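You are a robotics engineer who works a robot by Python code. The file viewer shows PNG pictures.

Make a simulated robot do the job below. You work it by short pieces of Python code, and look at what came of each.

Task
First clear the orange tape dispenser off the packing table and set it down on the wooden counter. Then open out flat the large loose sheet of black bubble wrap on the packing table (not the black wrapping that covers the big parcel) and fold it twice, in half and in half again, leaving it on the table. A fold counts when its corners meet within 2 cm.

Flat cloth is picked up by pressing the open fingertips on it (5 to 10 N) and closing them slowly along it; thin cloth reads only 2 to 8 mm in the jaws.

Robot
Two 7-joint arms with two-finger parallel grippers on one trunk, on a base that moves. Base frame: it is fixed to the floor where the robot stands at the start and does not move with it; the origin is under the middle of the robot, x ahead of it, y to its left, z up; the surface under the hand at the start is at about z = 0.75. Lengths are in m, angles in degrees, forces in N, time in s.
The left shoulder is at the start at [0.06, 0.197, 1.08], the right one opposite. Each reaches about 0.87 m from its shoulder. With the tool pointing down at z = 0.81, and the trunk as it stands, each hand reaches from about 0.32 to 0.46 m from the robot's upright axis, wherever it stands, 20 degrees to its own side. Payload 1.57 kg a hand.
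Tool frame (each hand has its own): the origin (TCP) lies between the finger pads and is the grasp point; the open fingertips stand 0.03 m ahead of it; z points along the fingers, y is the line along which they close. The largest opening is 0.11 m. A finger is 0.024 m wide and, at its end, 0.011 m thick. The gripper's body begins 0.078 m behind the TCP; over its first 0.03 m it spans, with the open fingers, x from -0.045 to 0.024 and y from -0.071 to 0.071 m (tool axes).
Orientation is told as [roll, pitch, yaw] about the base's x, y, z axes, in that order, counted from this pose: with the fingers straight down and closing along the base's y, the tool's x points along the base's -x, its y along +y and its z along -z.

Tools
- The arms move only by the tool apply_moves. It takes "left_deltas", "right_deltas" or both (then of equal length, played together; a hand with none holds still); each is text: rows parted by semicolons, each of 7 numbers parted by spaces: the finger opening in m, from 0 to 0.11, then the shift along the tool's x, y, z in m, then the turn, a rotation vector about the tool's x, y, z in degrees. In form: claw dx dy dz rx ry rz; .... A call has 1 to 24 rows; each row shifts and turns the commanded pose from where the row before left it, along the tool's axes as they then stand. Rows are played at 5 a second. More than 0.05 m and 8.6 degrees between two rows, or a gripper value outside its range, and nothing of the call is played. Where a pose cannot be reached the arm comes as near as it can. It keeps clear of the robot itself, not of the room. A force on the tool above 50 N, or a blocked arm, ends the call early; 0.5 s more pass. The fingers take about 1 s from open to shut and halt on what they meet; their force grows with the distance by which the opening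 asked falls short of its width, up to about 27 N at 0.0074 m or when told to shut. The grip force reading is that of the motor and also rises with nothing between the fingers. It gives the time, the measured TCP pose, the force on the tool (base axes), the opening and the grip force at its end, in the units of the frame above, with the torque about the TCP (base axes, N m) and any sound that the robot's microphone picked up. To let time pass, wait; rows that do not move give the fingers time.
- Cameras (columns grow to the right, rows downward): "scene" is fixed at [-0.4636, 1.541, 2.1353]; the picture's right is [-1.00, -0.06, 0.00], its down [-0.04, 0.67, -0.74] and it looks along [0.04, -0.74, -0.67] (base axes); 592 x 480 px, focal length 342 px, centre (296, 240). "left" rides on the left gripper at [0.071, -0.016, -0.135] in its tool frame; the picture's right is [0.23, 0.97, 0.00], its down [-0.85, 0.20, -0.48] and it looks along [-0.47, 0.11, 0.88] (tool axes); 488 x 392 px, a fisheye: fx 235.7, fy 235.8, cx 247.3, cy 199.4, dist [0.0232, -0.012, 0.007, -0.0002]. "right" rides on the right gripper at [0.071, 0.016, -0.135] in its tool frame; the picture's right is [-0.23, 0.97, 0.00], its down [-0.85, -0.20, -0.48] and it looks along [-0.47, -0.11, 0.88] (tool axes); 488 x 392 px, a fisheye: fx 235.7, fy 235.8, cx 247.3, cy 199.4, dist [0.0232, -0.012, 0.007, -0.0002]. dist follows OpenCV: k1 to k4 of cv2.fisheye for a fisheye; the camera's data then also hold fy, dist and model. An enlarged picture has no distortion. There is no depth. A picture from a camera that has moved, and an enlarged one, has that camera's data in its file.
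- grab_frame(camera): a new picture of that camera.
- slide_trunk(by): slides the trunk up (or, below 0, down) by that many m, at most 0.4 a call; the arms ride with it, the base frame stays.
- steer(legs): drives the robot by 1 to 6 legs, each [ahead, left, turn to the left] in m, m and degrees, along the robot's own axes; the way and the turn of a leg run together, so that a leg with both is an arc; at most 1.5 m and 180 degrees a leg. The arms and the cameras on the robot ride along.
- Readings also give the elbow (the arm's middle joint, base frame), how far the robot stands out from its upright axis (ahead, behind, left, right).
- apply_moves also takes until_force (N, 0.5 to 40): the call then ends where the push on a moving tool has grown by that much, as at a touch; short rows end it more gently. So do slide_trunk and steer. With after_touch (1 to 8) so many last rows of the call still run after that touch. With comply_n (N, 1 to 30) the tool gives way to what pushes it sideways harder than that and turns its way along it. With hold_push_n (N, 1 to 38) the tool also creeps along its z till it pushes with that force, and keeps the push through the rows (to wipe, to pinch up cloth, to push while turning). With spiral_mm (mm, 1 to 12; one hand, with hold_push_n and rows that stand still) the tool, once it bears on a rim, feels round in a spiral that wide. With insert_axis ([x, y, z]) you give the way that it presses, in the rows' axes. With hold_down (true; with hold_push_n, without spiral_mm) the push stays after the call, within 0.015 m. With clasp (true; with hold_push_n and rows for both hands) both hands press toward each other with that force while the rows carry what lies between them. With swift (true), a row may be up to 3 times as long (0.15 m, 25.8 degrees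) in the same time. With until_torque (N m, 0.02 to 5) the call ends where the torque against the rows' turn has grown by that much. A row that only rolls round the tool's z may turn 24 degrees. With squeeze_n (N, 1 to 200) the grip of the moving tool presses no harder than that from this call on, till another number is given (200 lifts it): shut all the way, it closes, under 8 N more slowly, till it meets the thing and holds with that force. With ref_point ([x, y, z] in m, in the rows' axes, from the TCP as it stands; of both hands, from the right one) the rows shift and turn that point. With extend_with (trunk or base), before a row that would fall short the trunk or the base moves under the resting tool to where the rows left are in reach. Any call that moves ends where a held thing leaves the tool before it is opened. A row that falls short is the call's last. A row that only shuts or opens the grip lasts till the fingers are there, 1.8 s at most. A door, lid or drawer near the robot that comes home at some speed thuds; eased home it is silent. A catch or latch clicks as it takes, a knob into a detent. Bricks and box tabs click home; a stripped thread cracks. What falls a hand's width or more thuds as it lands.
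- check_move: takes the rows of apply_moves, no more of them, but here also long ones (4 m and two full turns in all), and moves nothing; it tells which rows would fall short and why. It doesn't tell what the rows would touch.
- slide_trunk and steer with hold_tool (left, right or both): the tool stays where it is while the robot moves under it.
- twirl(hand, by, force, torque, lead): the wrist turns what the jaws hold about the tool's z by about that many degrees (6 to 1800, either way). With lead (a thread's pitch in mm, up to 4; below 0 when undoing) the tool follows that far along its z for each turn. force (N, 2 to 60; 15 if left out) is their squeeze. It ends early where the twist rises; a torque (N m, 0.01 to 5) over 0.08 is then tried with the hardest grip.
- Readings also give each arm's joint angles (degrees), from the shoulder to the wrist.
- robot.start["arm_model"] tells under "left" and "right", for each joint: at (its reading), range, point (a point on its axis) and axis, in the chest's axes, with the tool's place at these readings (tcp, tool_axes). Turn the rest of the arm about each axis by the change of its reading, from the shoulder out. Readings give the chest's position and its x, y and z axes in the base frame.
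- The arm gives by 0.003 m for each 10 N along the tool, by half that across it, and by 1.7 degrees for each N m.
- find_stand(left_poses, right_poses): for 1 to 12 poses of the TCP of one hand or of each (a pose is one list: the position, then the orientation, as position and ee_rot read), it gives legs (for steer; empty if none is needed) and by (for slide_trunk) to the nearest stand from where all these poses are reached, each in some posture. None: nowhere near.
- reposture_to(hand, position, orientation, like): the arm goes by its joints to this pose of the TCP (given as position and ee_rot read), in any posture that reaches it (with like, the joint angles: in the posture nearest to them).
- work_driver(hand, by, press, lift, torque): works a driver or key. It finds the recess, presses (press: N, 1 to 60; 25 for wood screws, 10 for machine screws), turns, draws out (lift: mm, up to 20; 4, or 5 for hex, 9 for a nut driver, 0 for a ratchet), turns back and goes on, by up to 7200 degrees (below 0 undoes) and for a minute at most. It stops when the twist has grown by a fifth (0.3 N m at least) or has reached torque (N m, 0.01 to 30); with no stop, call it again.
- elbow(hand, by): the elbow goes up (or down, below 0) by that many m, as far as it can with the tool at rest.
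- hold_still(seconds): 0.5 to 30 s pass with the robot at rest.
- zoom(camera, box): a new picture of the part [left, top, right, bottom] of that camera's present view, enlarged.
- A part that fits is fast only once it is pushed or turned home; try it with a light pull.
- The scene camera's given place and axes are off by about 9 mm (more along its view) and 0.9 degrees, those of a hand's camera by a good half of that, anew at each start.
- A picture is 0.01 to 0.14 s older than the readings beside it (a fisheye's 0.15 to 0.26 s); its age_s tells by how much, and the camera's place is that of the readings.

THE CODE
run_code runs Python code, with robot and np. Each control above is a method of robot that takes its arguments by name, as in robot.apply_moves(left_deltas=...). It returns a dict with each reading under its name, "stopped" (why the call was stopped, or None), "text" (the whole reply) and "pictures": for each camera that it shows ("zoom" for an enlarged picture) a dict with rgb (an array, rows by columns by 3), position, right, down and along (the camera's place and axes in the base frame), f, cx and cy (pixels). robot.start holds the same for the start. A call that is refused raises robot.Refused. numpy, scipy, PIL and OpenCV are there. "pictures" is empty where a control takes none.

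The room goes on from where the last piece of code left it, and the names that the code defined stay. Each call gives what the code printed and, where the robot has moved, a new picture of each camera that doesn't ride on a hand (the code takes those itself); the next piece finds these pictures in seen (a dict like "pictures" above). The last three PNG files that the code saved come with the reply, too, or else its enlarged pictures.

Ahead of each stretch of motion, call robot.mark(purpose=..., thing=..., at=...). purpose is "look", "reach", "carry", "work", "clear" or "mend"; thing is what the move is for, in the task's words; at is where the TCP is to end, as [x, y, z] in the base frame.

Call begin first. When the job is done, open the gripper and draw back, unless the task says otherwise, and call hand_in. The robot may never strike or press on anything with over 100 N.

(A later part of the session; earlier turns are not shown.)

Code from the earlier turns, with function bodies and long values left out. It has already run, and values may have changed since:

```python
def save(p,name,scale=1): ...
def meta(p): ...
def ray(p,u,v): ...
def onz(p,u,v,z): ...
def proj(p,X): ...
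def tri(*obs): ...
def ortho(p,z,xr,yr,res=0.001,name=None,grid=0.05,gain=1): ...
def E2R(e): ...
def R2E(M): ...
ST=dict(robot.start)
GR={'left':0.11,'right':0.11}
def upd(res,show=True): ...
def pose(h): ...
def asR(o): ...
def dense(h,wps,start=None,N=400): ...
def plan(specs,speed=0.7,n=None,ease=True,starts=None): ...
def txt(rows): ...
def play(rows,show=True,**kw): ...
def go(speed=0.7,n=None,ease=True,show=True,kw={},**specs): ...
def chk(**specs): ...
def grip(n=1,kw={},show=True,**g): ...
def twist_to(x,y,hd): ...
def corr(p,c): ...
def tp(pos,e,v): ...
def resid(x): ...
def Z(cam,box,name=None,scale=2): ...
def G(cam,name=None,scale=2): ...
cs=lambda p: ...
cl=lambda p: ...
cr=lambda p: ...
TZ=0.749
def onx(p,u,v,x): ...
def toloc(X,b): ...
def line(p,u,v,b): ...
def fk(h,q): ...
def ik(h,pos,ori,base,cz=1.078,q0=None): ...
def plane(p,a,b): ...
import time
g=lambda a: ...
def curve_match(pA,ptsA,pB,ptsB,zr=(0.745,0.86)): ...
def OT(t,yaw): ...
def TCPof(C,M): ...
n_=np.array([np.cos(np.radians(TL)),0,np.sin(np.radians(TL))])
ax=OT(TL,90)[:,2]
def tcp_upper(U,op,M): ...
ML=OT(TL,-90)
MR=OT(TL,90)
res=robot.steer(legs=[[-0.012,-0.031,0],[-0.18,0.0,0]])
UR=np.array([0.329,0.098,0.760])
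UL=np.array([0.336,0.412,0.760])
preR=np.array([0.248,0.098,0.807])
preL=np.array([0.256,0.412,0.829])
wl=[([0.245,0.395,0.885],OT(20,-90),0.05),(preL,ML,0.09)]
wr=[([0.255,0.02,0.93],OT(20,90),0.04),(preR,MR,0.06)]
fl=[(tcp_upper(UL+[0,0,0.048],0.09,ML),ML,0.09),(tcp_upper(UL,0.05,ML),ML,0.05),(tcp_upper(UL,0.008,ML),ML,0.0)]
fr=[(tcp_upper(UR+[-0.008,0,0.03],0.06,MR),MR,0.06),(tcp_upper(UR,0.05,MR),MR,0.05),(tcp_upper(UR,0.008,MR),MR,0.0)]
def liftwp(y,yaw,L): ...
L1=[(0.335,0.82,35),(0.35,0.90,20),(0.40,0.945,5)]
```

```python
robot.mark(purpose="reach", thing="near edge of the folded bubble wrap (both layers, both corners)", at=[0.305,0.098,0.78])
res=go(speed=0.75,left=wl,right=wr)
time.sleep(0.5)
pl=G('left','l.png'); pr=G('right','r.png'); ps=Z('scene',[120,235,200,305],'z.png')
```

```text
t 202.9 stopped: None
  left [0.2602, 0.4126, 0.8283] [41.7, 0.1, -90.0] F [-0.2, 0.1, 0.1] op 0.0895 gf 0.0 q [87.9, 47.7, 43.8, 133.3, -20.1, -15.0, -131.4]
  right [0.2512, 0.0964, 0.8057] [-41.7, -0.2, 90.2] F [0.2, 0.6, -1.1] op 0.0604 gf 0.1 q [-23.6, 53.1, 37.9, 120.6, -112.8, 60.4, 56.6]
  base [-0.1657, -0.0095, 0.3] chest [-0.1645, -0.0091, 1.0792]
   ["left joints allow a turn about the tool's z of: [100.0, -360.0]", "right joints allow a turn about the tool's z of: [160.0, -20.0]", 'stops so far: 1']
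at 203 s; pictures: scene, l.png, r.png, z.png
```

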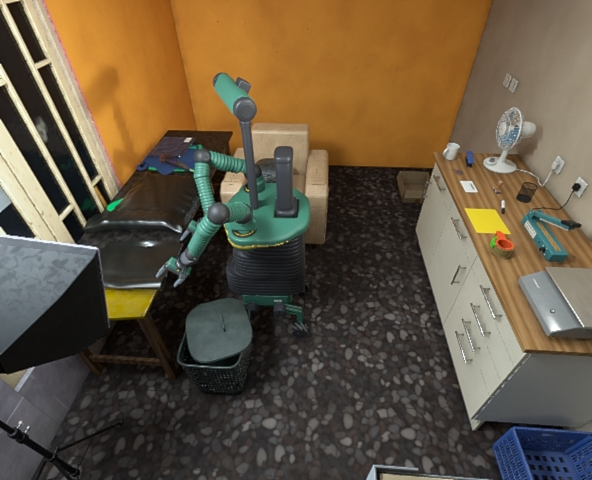

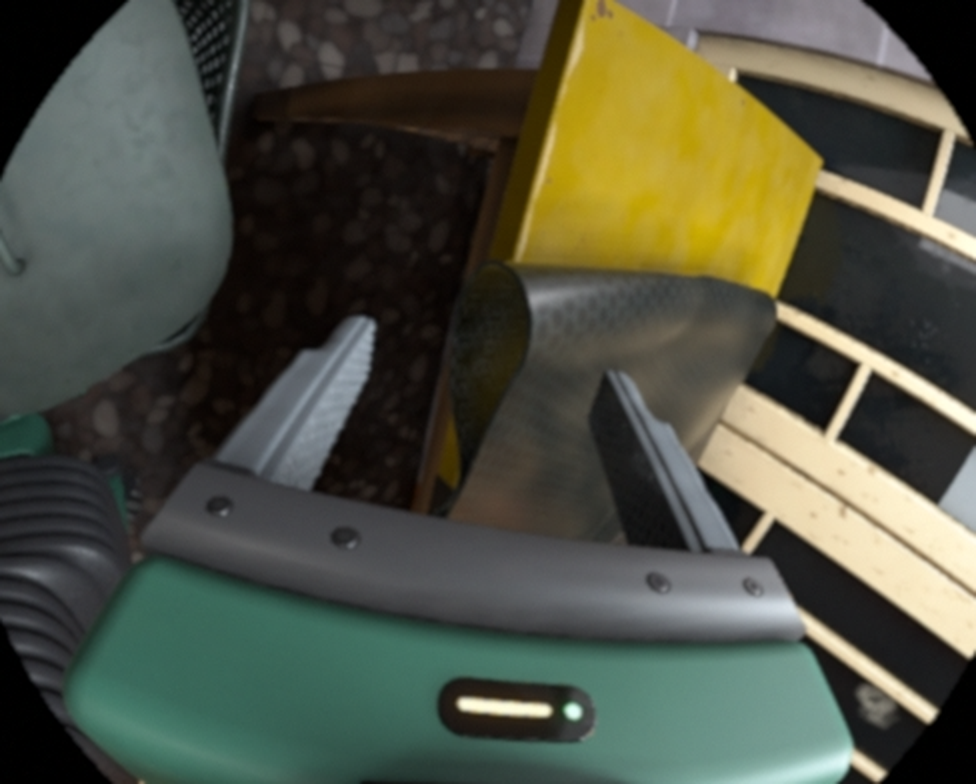

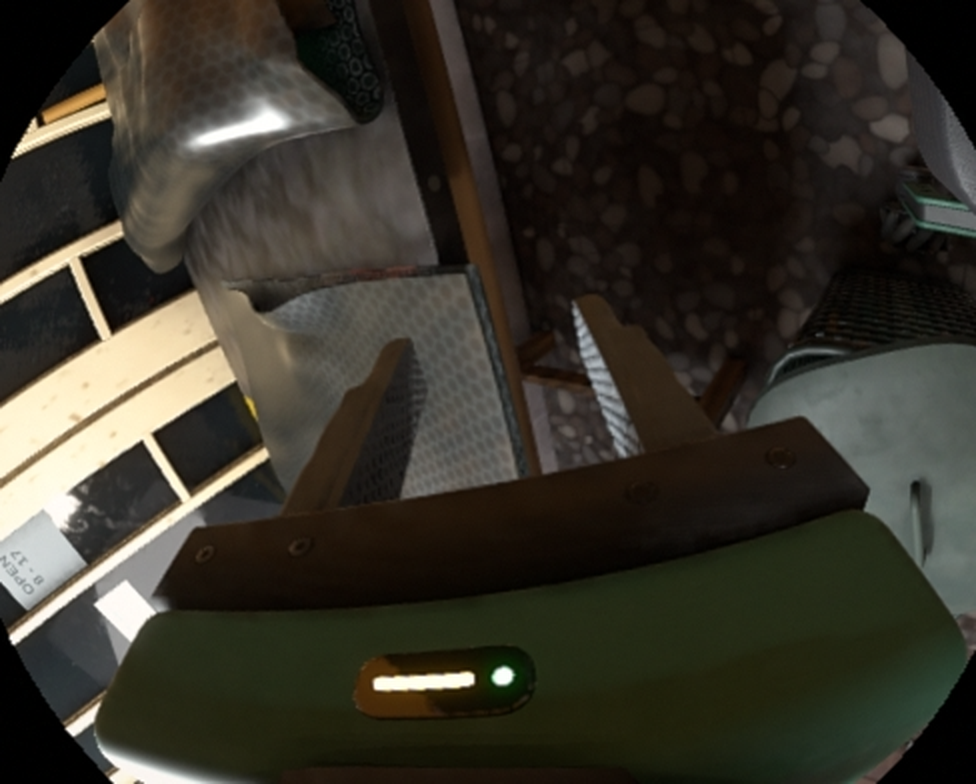

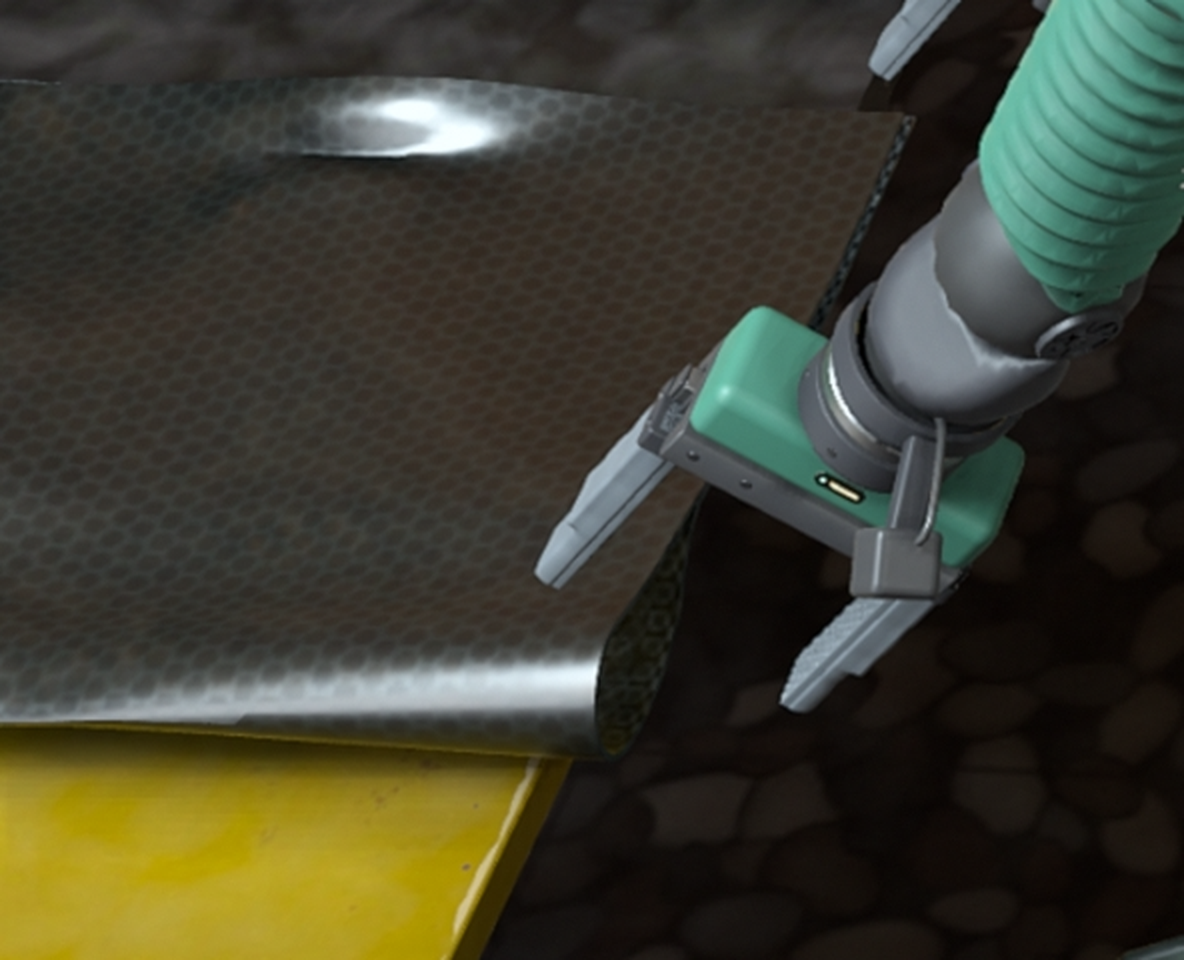

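```python
print('R table', onz(pr,436/2,262/2,TZ), onz(pr,412/2,180/2,TZ))
print('R top corner', onz(pr,465/2,273/2,0.757),'bot', onz(pr,474/2,266/2,0.753), 'edge', onz(pr,518/2,478/2,0.757), onz(pr,530/2,476/2,0.753))
print('L table', onz(pl,520/2,255/2,TZ), onz(pl,548/2,150/2,TZ))
print('L tube bottom', onz(pl,450/2,340/2,0.753), onz(pl,455/2,400/2,0.753),'top',onz(pl,530/2,320/2,0.797), onz(pl,525/2,295/2,0.795))
print(tri((pl,530/2,320/2),(ps,603/2,645/2)))
zr=Z('right',[190,100,310,200],'zr.png'); zl=Z('left',[190,110,320,230],'zl.png')
```

```text
R table [0.3331741  0.07319735 0.749     ] [0.33335331 0.03077333 0.749     ]
R top corner [0.30514932 0.07676717 0.757     ] bot [0.30261377 0.07490907 0.753     ] edge [0.30763292 0.19546292 0.757     ] [0.3019239  0.19502479 0.753     ]
L table [0.34558119 0.44617067 0.749     ] [0.34640304 0.503792   0.749     ]
L tube bottom [0.30615342 0.4018077  0.753     ] [0.31847931 0.36429828 0.753     ] top [0.30889506 0.43056387 0.797     ] [0.30393117 0.4412001  0.795     ]
(array([0.3014, 0.4316, 0.807 ]), [0.004, 0.004])
at 203 s; pictures: zr.png, zl.png
```

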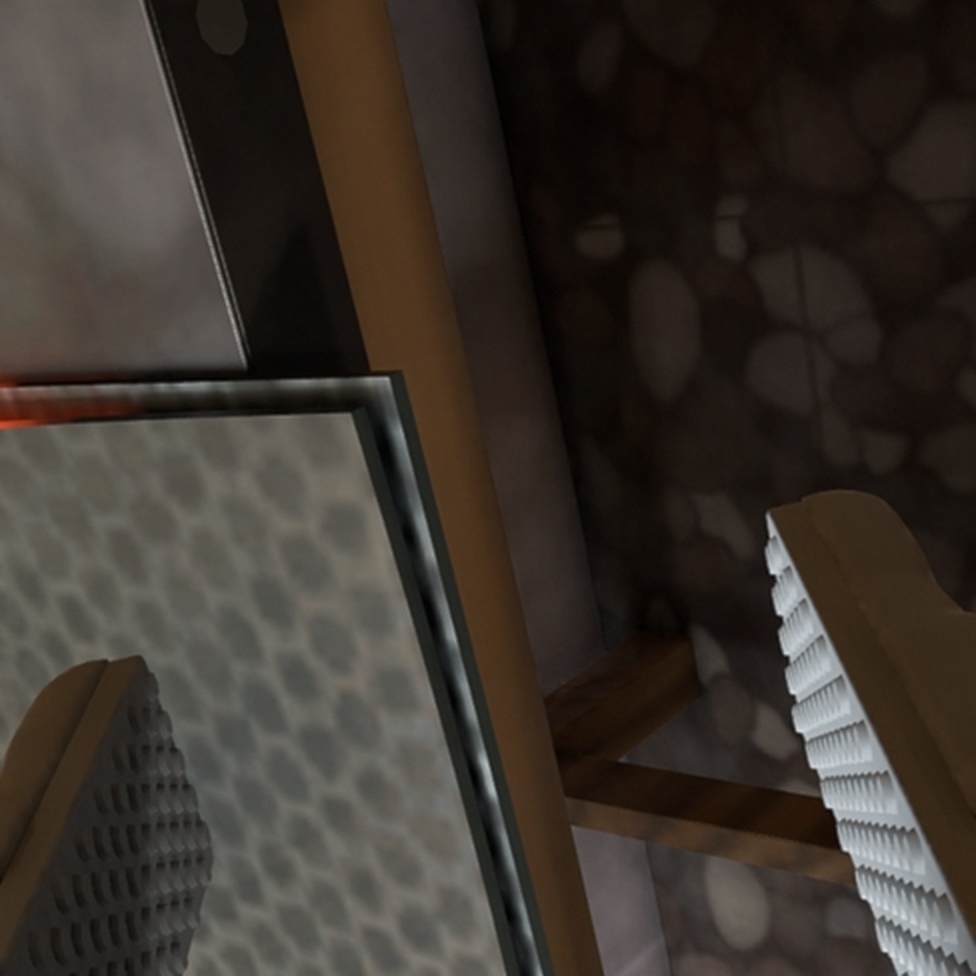

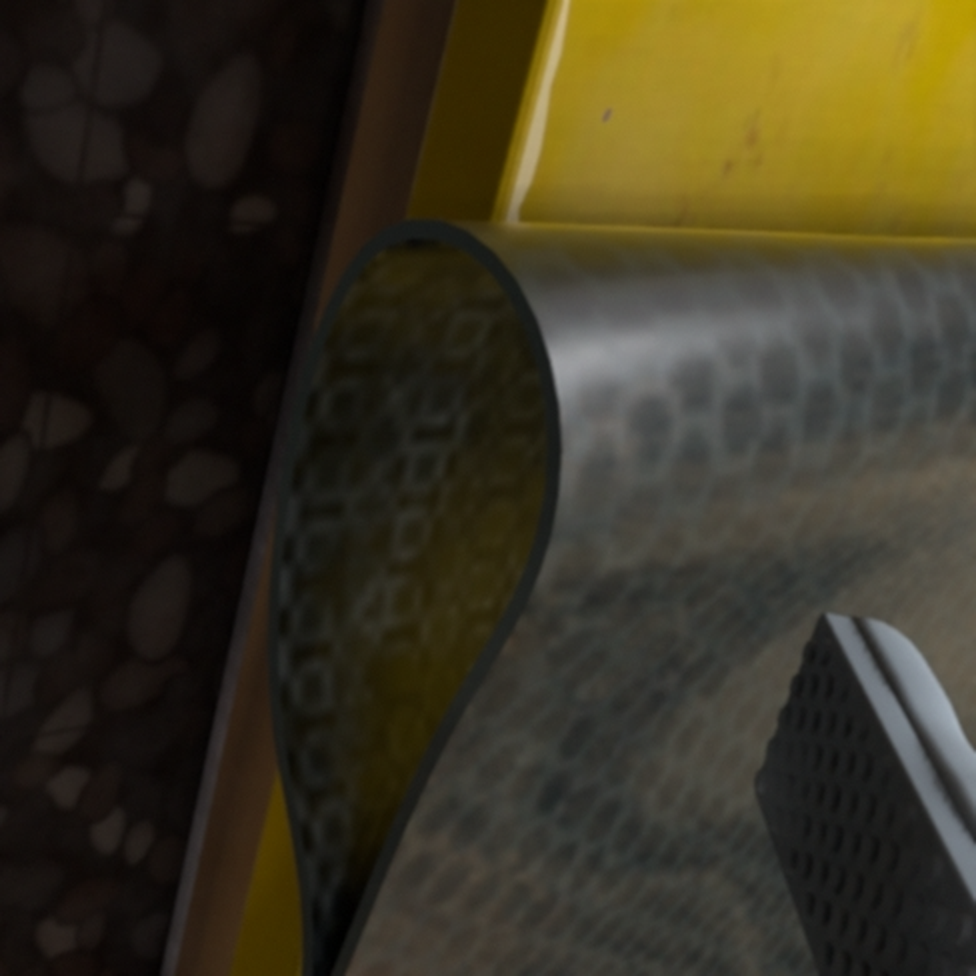

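```python
UR=np.array([0.331,0.098,0.7605]); UL=np.array([0.338,0.412,0.7615])
fl=[(tcp_upper(UL+[-0.002,0,0.050],0.09,ML),ML,0.09),(tcp_upper(UL,0.05,ML),ML,0.05)]
fr=[(tcp_upper(UR+[-0.012,0,0.028],0.06,MR),MR,0.06),(tcp_upper(UR,0.05,MR),MR,0.05)]
robot.mark(purpose="reach", thing="near edge of the folded bubble wrap (both layers, both corners)", at=[0.308,0.098,0.78])
res=go(n=9,left=fl,right=fr)
if not res['stopped']:
    time.sleep(0.4)
    pl=G('left','l.png'); pr=G('right','r.png'); ps=Z('scene',[110,225,200,305],'z.png')
```

```text
t 205.1 stopped: None
  left [0.2982, 0.4105, 0.765] [42.0, 0.2, -90.3] F [0.1, -0.1, -0.1] op 0.0502 gf 0.1 q [75.9, 59.1, 35.9, 123.9, -17.9, -20.5, -134.4]
  right [0.2917, 0.0998, 0.766] [-42.2, 0.2, 89.9] F [-1.0, -0.2, 0.4] op 0.0495 gf 0.1 q [-23.8, 60.2, 33.2, 112.1, -117.6, 57.9, 54.9]
  base [-0.1657, -0.0095, 0.3] chest [-0.1634, -0.0079, 1.0774]
   ["left joints allow a turn about the tool's z of: [140.0, -310.0]", "right joints allow a turn about the tool's z of: [160.0, -20.0]", 'stops so far: 1']
at 205 s; pictures: scene, l.png, r.png, z.png
```

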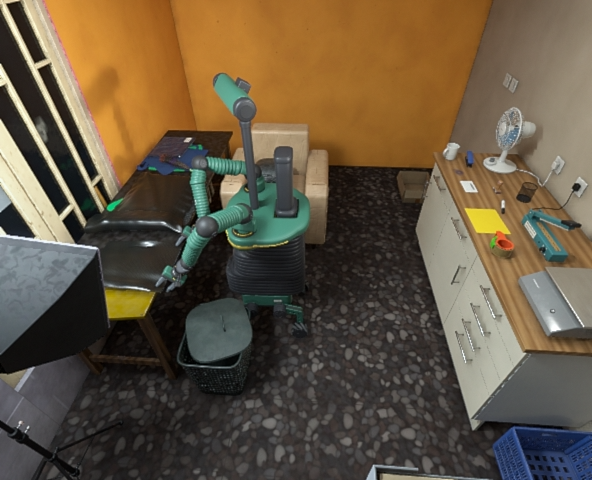

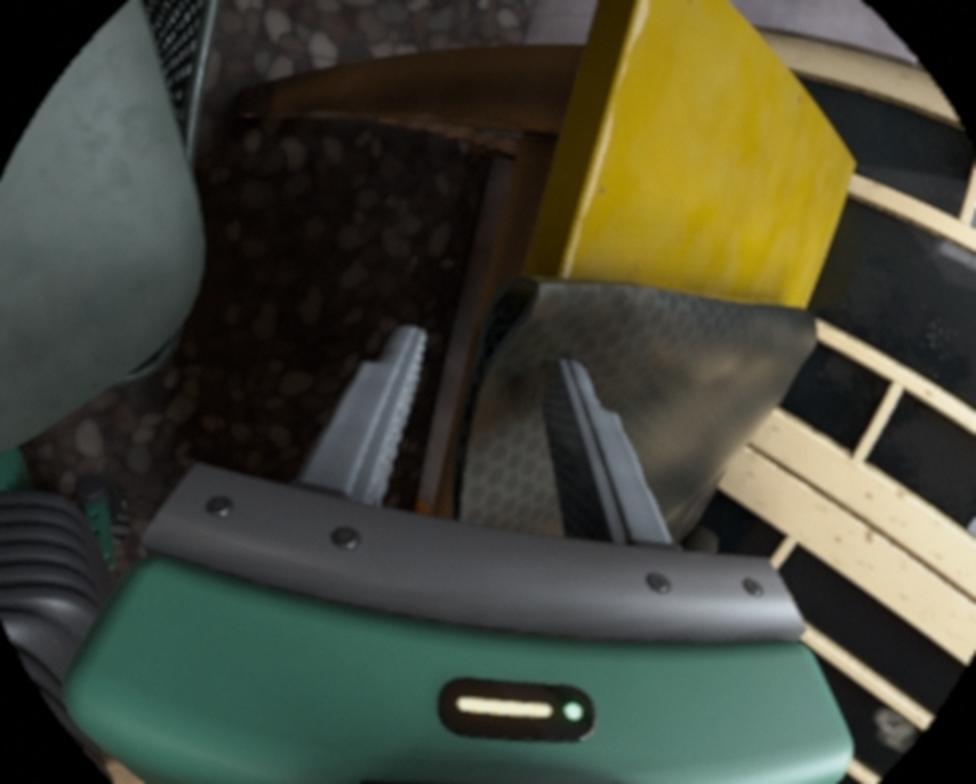

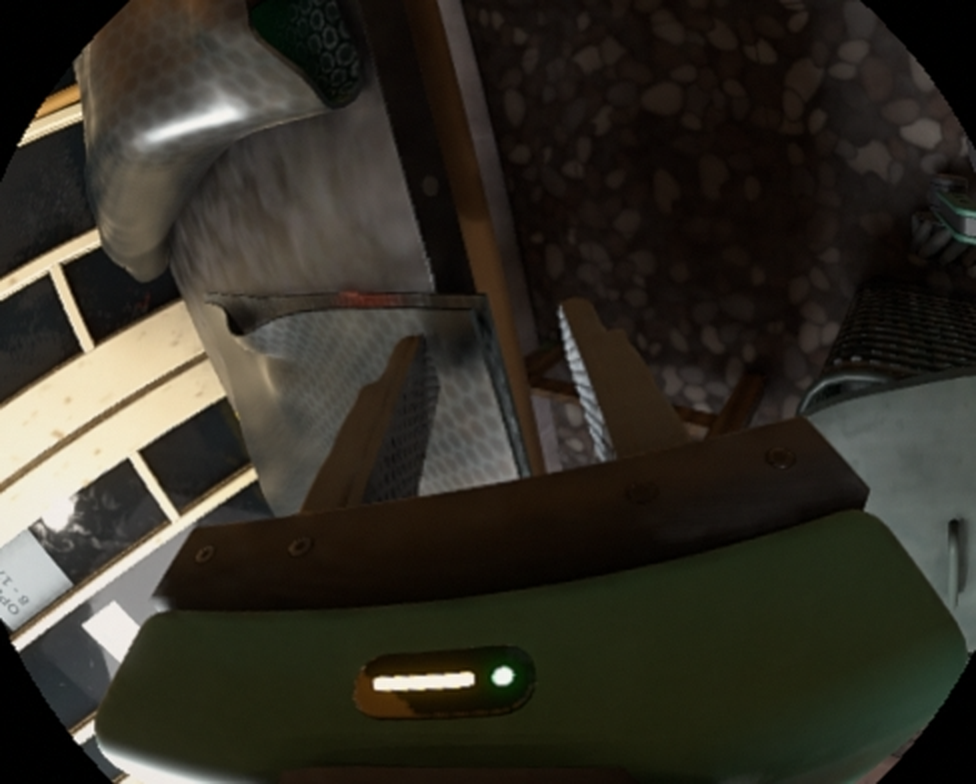

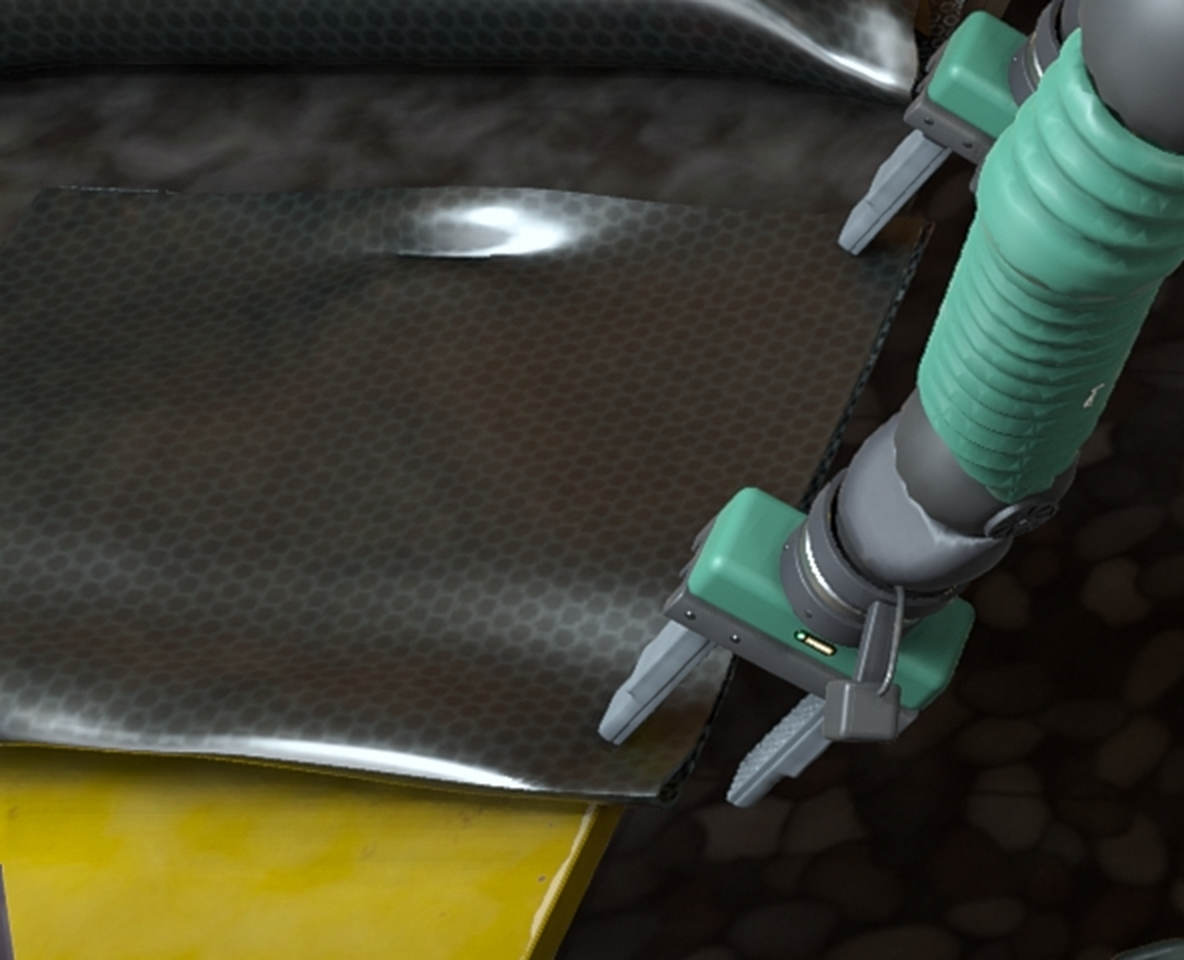

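```python
print('R top corner', onz(pr,478/2,309/2,0.757),'bot', onz(pr,487/2,294/2,0.753))
robot.mark(purpose="work", thing="grip the near edge of the folded bubble wrap", at=list(tcp_upper(UR,0.008,MR)))
rows=plan(dict(left=[(tcp_upper(UL,0.008,ML),ML,0.008)],right=[(tcp_upper(UR,0.008,MR),MR,0.008)]),n=5,ease=False)
for h in rows:
    rows[h]=np.vstack([rows[h],[0,0,0,0,0,0,0]])
res=play(rows)
time.sleep(0.4)
pl=G('left','l.png'); pr=G('right','r.png'); ps=Z('scene',[90,215,200,315],'z.png')
```

```text
R top corner [0.29940052 0.07784184 0.757     ] bot [0.29781256 0.07412996 0.753     ]
t 207.2 stopped: None
  left [0.3156, 0.4128, 0.7816] [42.3, -0.1, -89.9] F [-0.6, -0.4, -0.2] op 0.0055 gf 26.7 q [74.4, 56.9, 37.0, 122.3, -16.3, -18.1, -132.5]
  right [0.3074, 0.0986, 0.7799] [-41.8, 0.1, 89.9] F [0.3, -0.2, 0.3] op 0.005 gf 27.1 q [-22.2, 58.2, 33.3, 111.0, -115.8, 55.4, 51.4]
  base [-0.1657, -0.0095, 0.3] chest [-0.1634, -0.0081, 1.0774]
   ["left joints allow a turn about the tool's z of: [140.0, -330.0]", "right joints allow a turn about the tool's z of: [160.0, -40.0]", 'stops so far: 1']
at 207 s; pictures: scene, l.png, r.png, z.png
```

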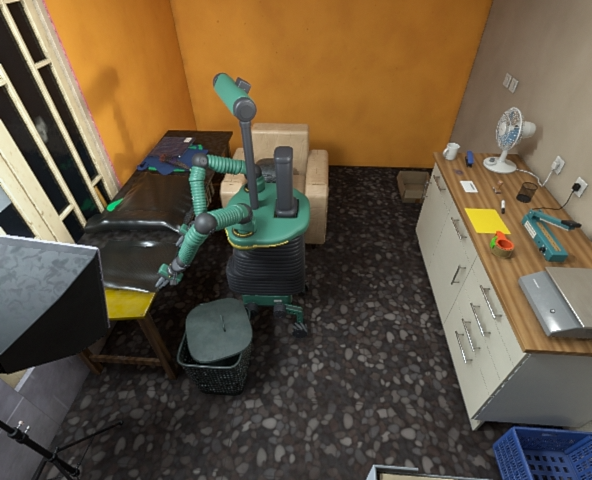

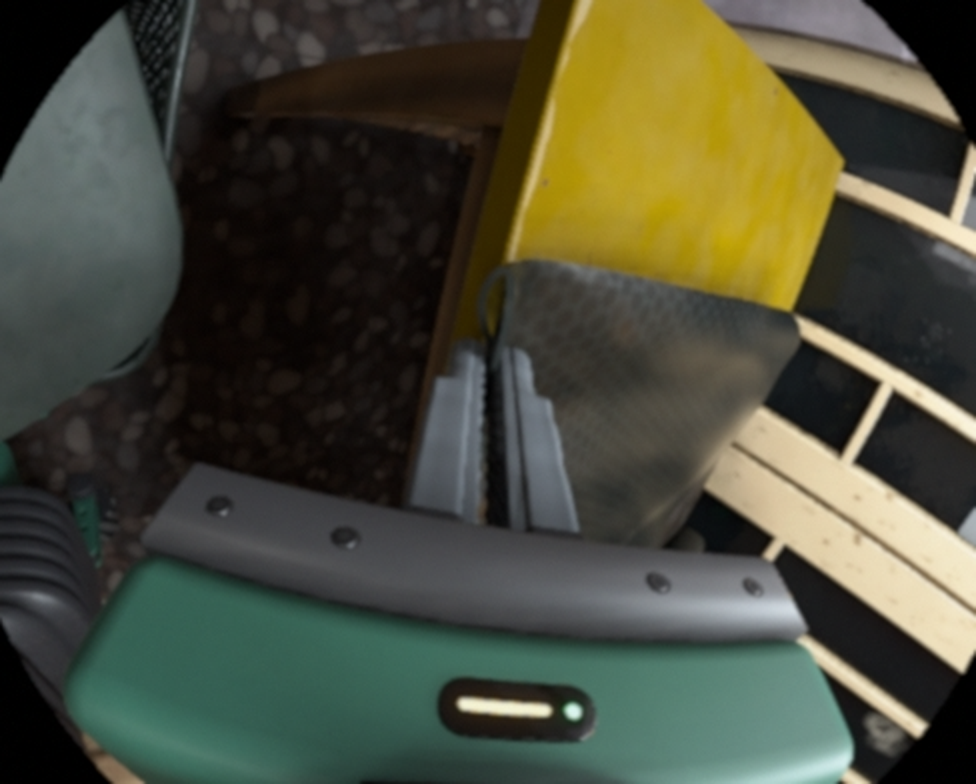

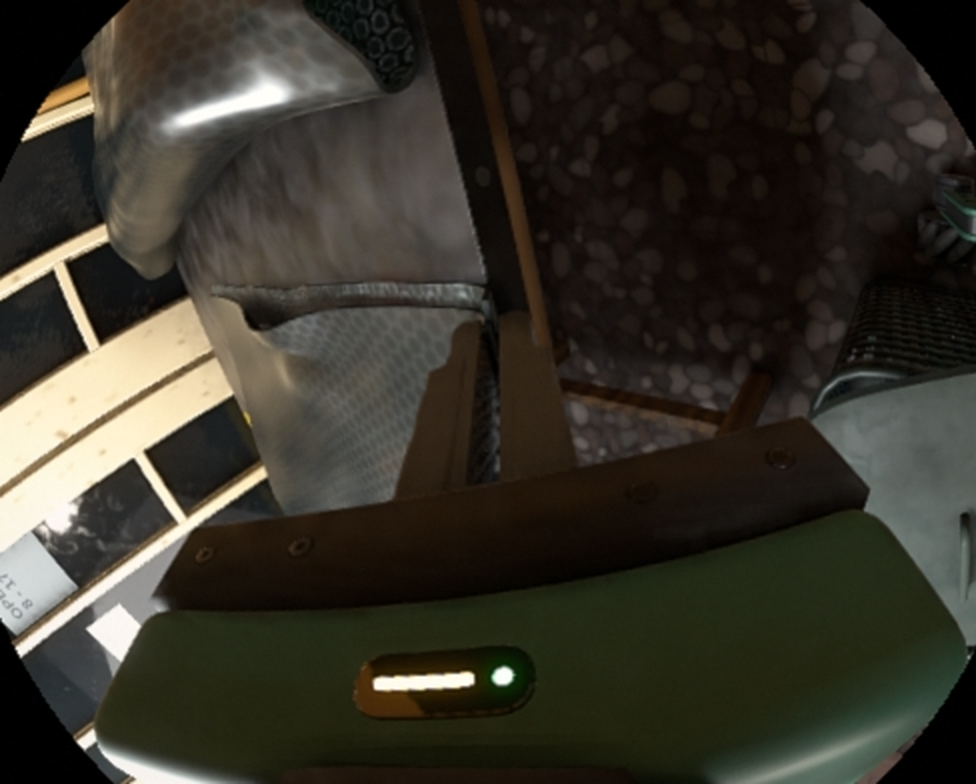

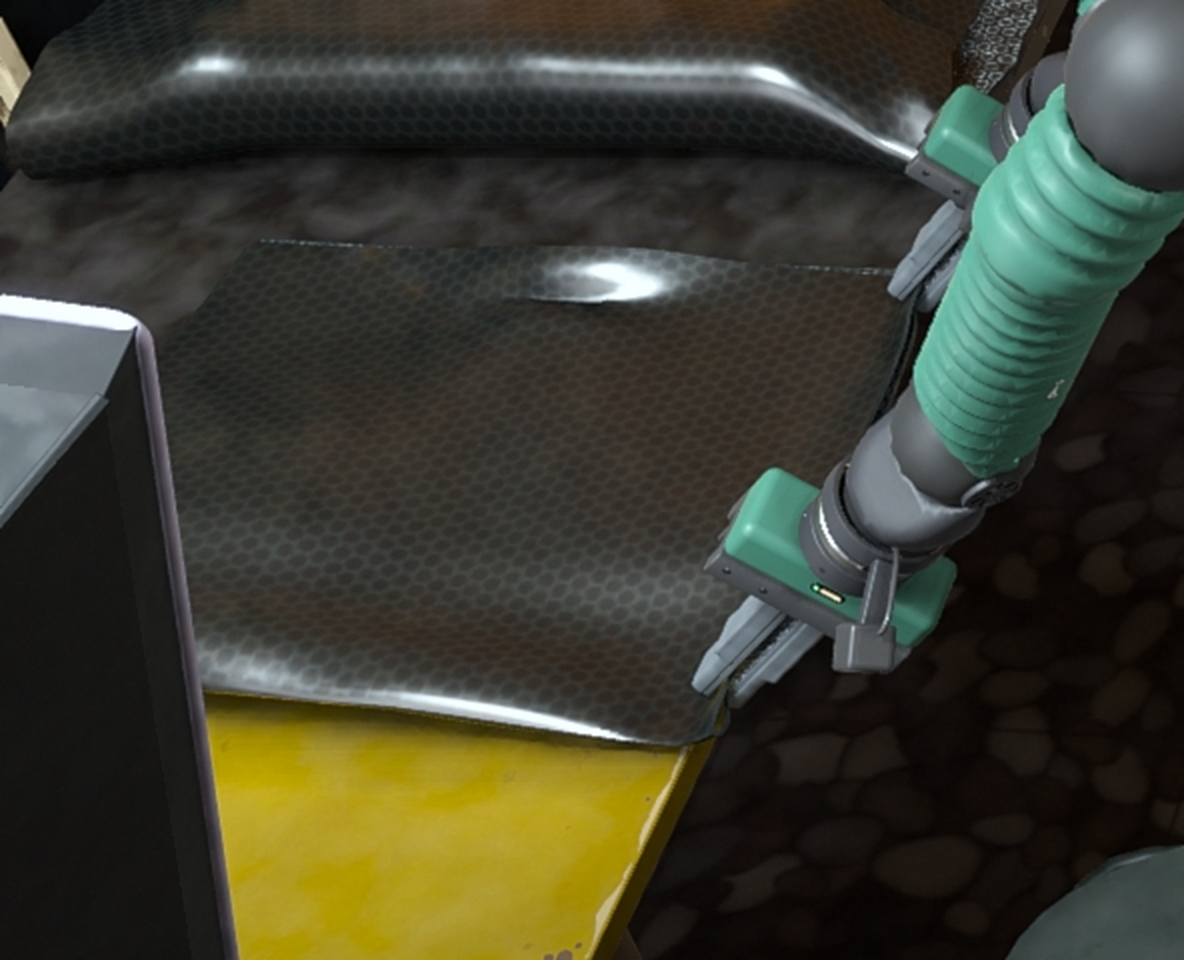

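```python
print(onz(ps,262/2,241/2,0.753))
zr=Z('right',[200,125,290,215],'zr.png'); zl=Z('left',[205,115,295,205],'zl.png'); zs=Z('scene',[145,270,180,302],'zs.png')
```

```text
[0.75760662 0.0654883  0.753     ]
at 207 s; pictures: zr.png, zl.png, zs.png
```

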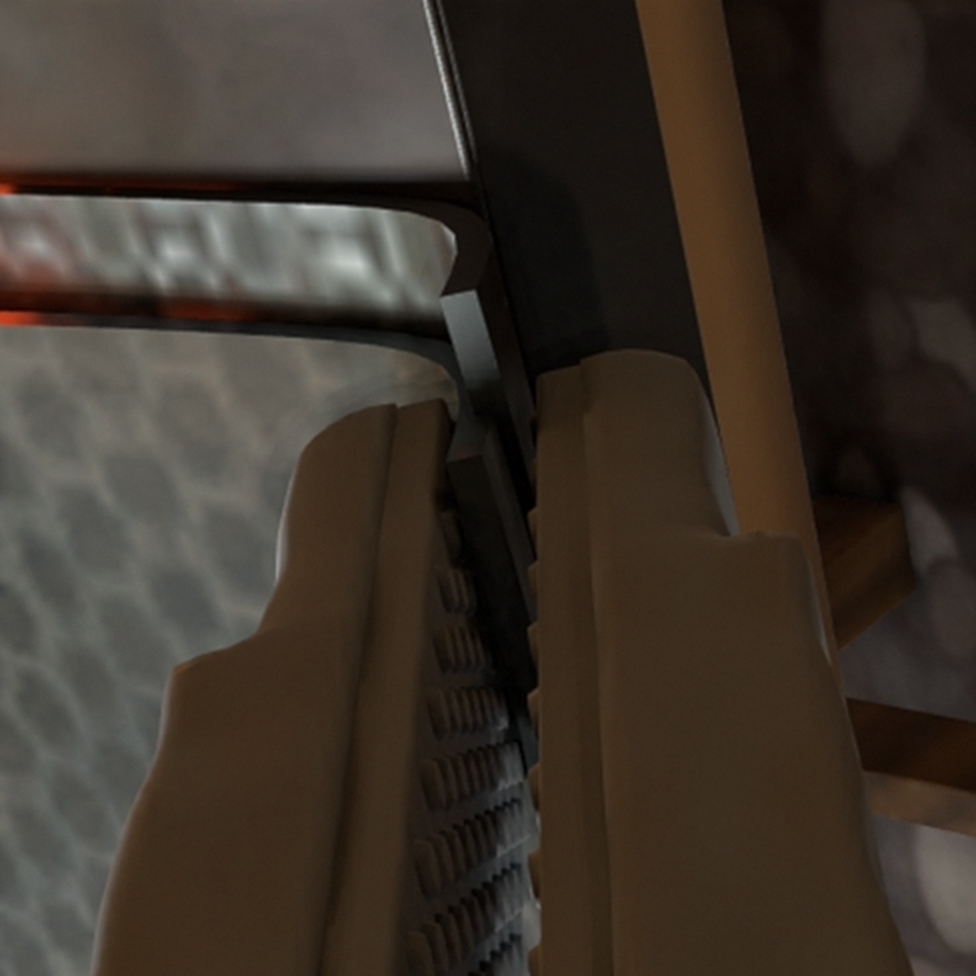

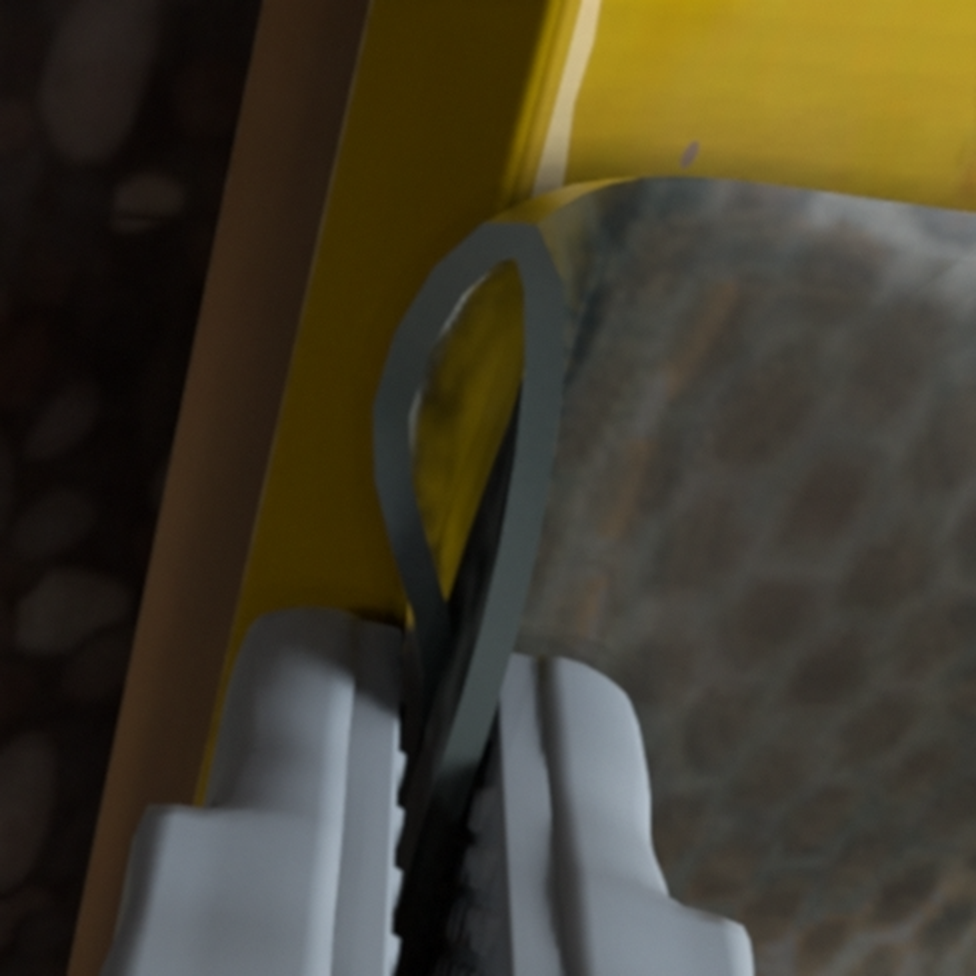

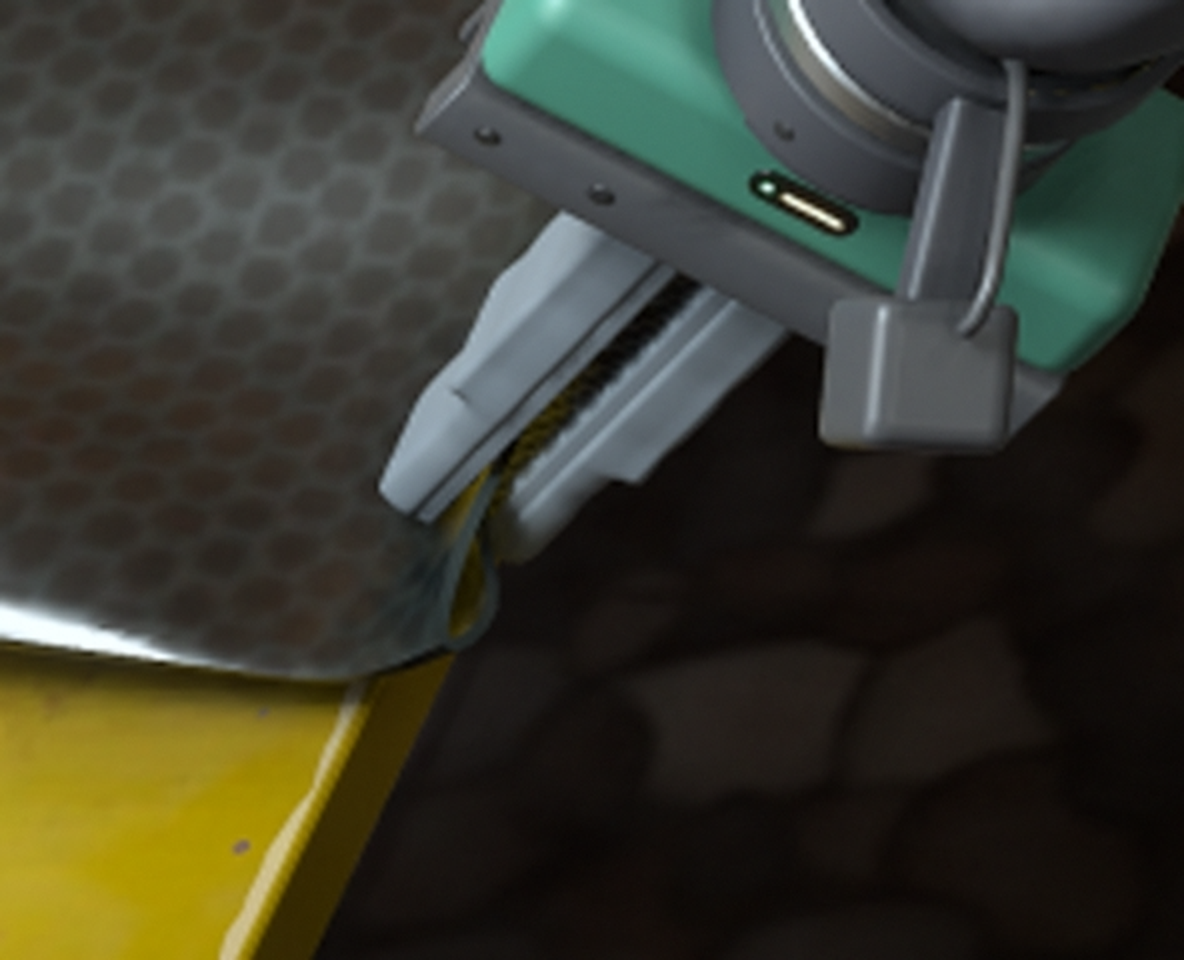

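```python
print(onz(zr,200/2,205/2,0.754), onz(zr,200/2,327/2,0.758))
YL=pose('left')[0][1]; YR=pose('right')[0][1]; print(YL,YR)
L1=[(0.333,0.82,35),(0.35,0.895,20),(0.40,0.94,5)]
robot.mark(purpose="work", thing="second fold of the bubble wrap: lift the near edge", at=[0.397,0.098,0.97])
res=go(n=16,left=liftwp(0.412,-90,L1),right=liftwp(0.099,90,L1))
time.sleep(0.5)
pl=G('left','l.png'); pr=G('right','r.png'); ps=Z('scene',[90,205,200,315],'z.png')
```

```text
[0.35531395 0.07416535 0.754     ] [0.35445056 0.0822649  0.758     ]
0.4128 0.0986
t 211.5 stopped: None
  left [0.3979, 0.4132, 0.9702] [4.9, -0.3, -89.8] F [-0.3, 0.3, 0.3] op 0.005 gf 27.1 q [37.2, 42.5, 21.6, 69.7, -13.5, 65.8, -106.6]
  right [0.3978, 0.0971, 0.97] [-5.0, 0.0, 89.9] F [2.0, -0.4, -0.4] op 0.0049 gf 26.8 q [-8.3, 59.1, 56.3, 56.0, -50.0, 80.7, -36.6]
  base [-0.1657, -0.0095, 0.3] chest [-0.164, -0.0094, 1.0799]
   ["left joints allow a turn about the tool's z of: [80.0, -310.0]", "right joints allow a turn about the tool's z of: [220.0, -140.0]", 'stops so far: 1']
at 212 s; pictures: scene, l.png, r.png, z.png
```

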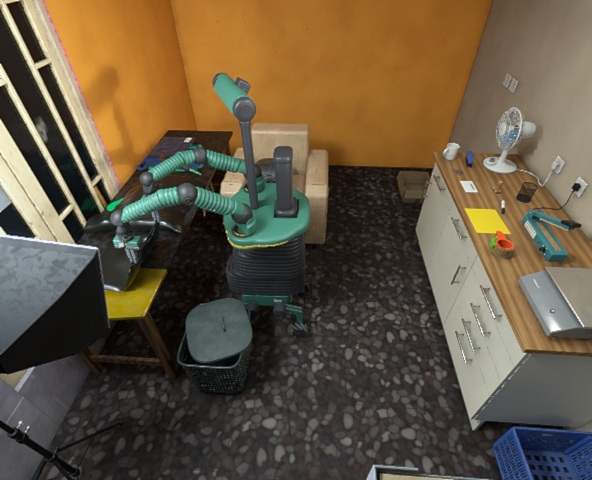

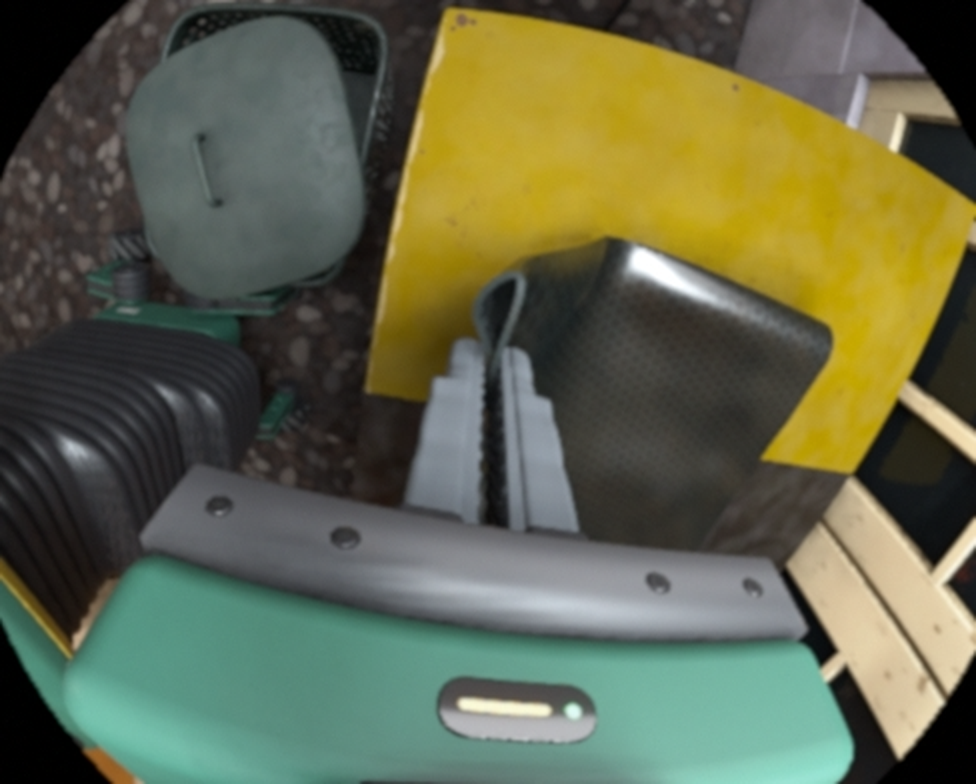

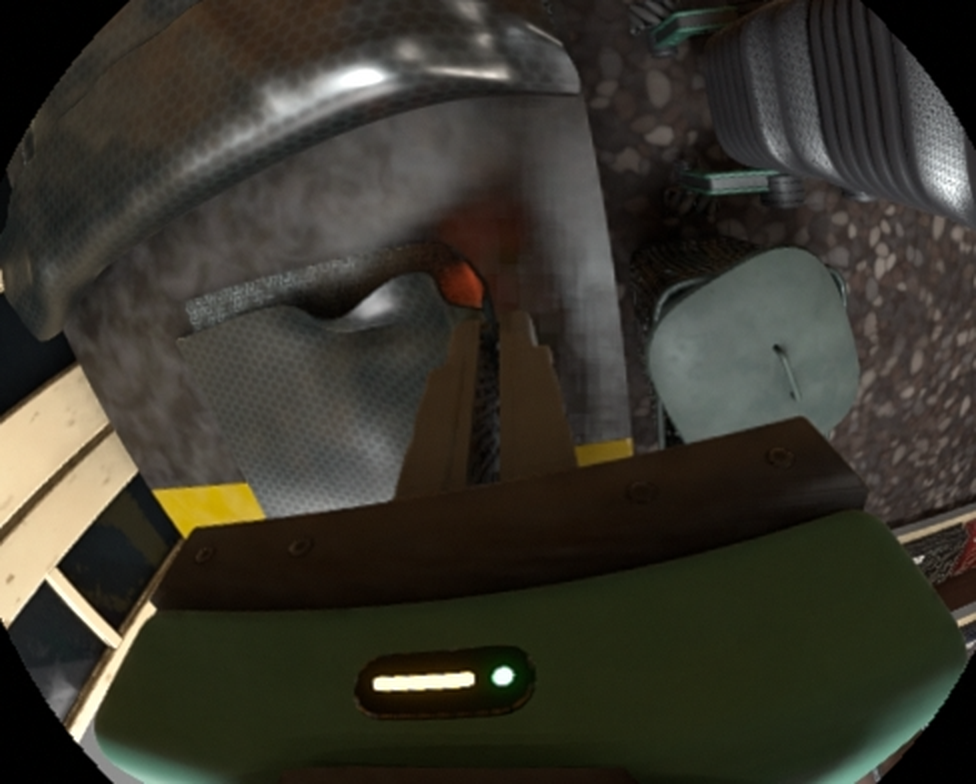

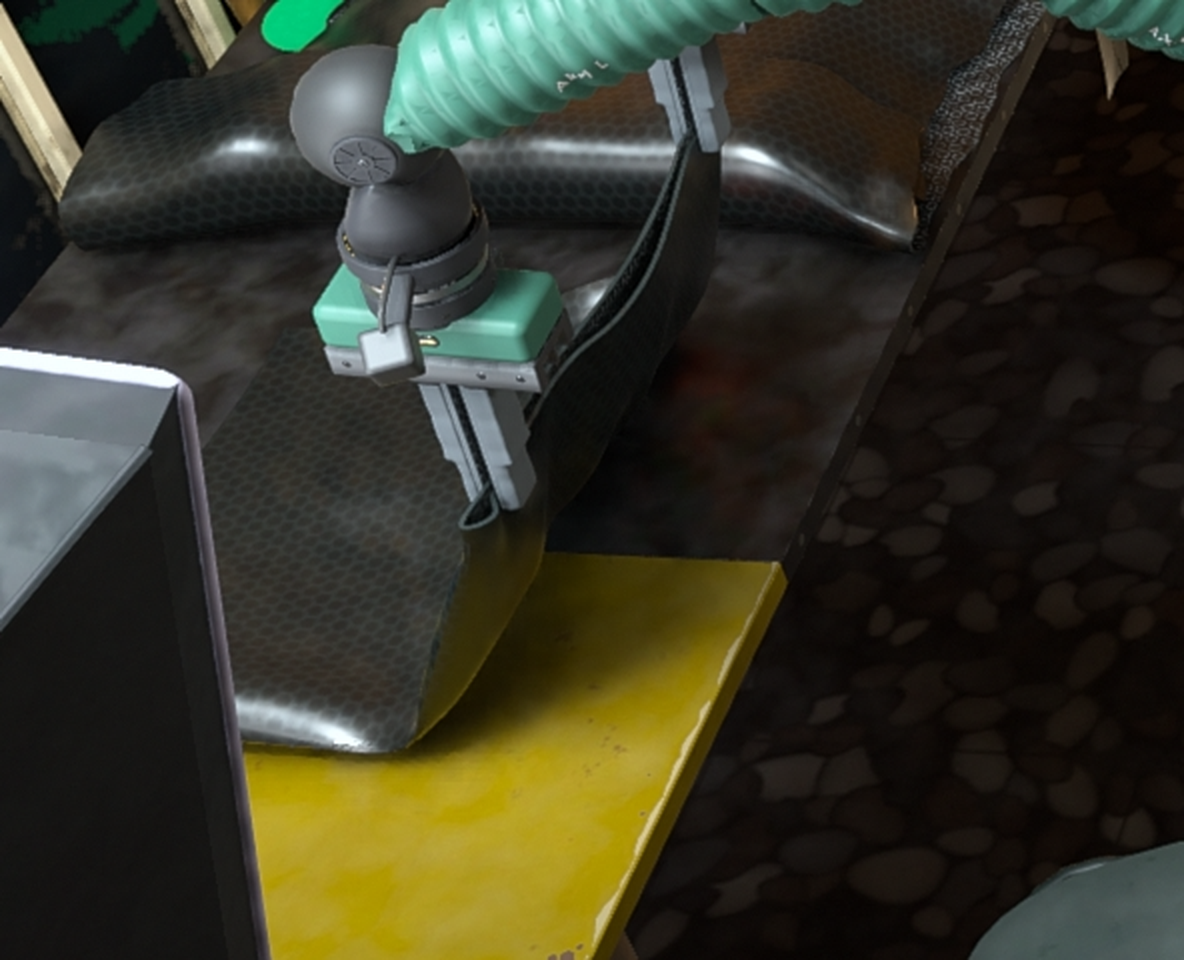

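```python
zr=Z('right',[70,100,260,220],'zr.png'); zl=Z('left',[235,90,435,250],'zl.png')
print('far bot',onz(pr,185/2,301/2,0.753),'far top',onz(pr,180/2,341/2,0.757))
print('hinge L',tri((pl,609/2,238/2),(ps,408/2,750/2)))
print('far tube end', onz(pl,831/2,335/2,0.785), onz(pl,765/2,458/2,0.757))
print('scene far corner',onz(ps,285/2,327/2,0.757))
```

```text
far bot [0.71386534 0.06106158 0.753     ] far top [0.74010479 0.09599555 0.757     ]
hinge L (array([0.5012, 0.4558, 0.7605]), [0.0007, 0.0007])
far tube end [0.73659708 0.44149662 0.785     ] [0.76400049 0.2835325  0.757     ]
scene far corner [0.74919015 0.0908144  0.757     ]
at 212 s; pictures: zr.png, zl.png
```

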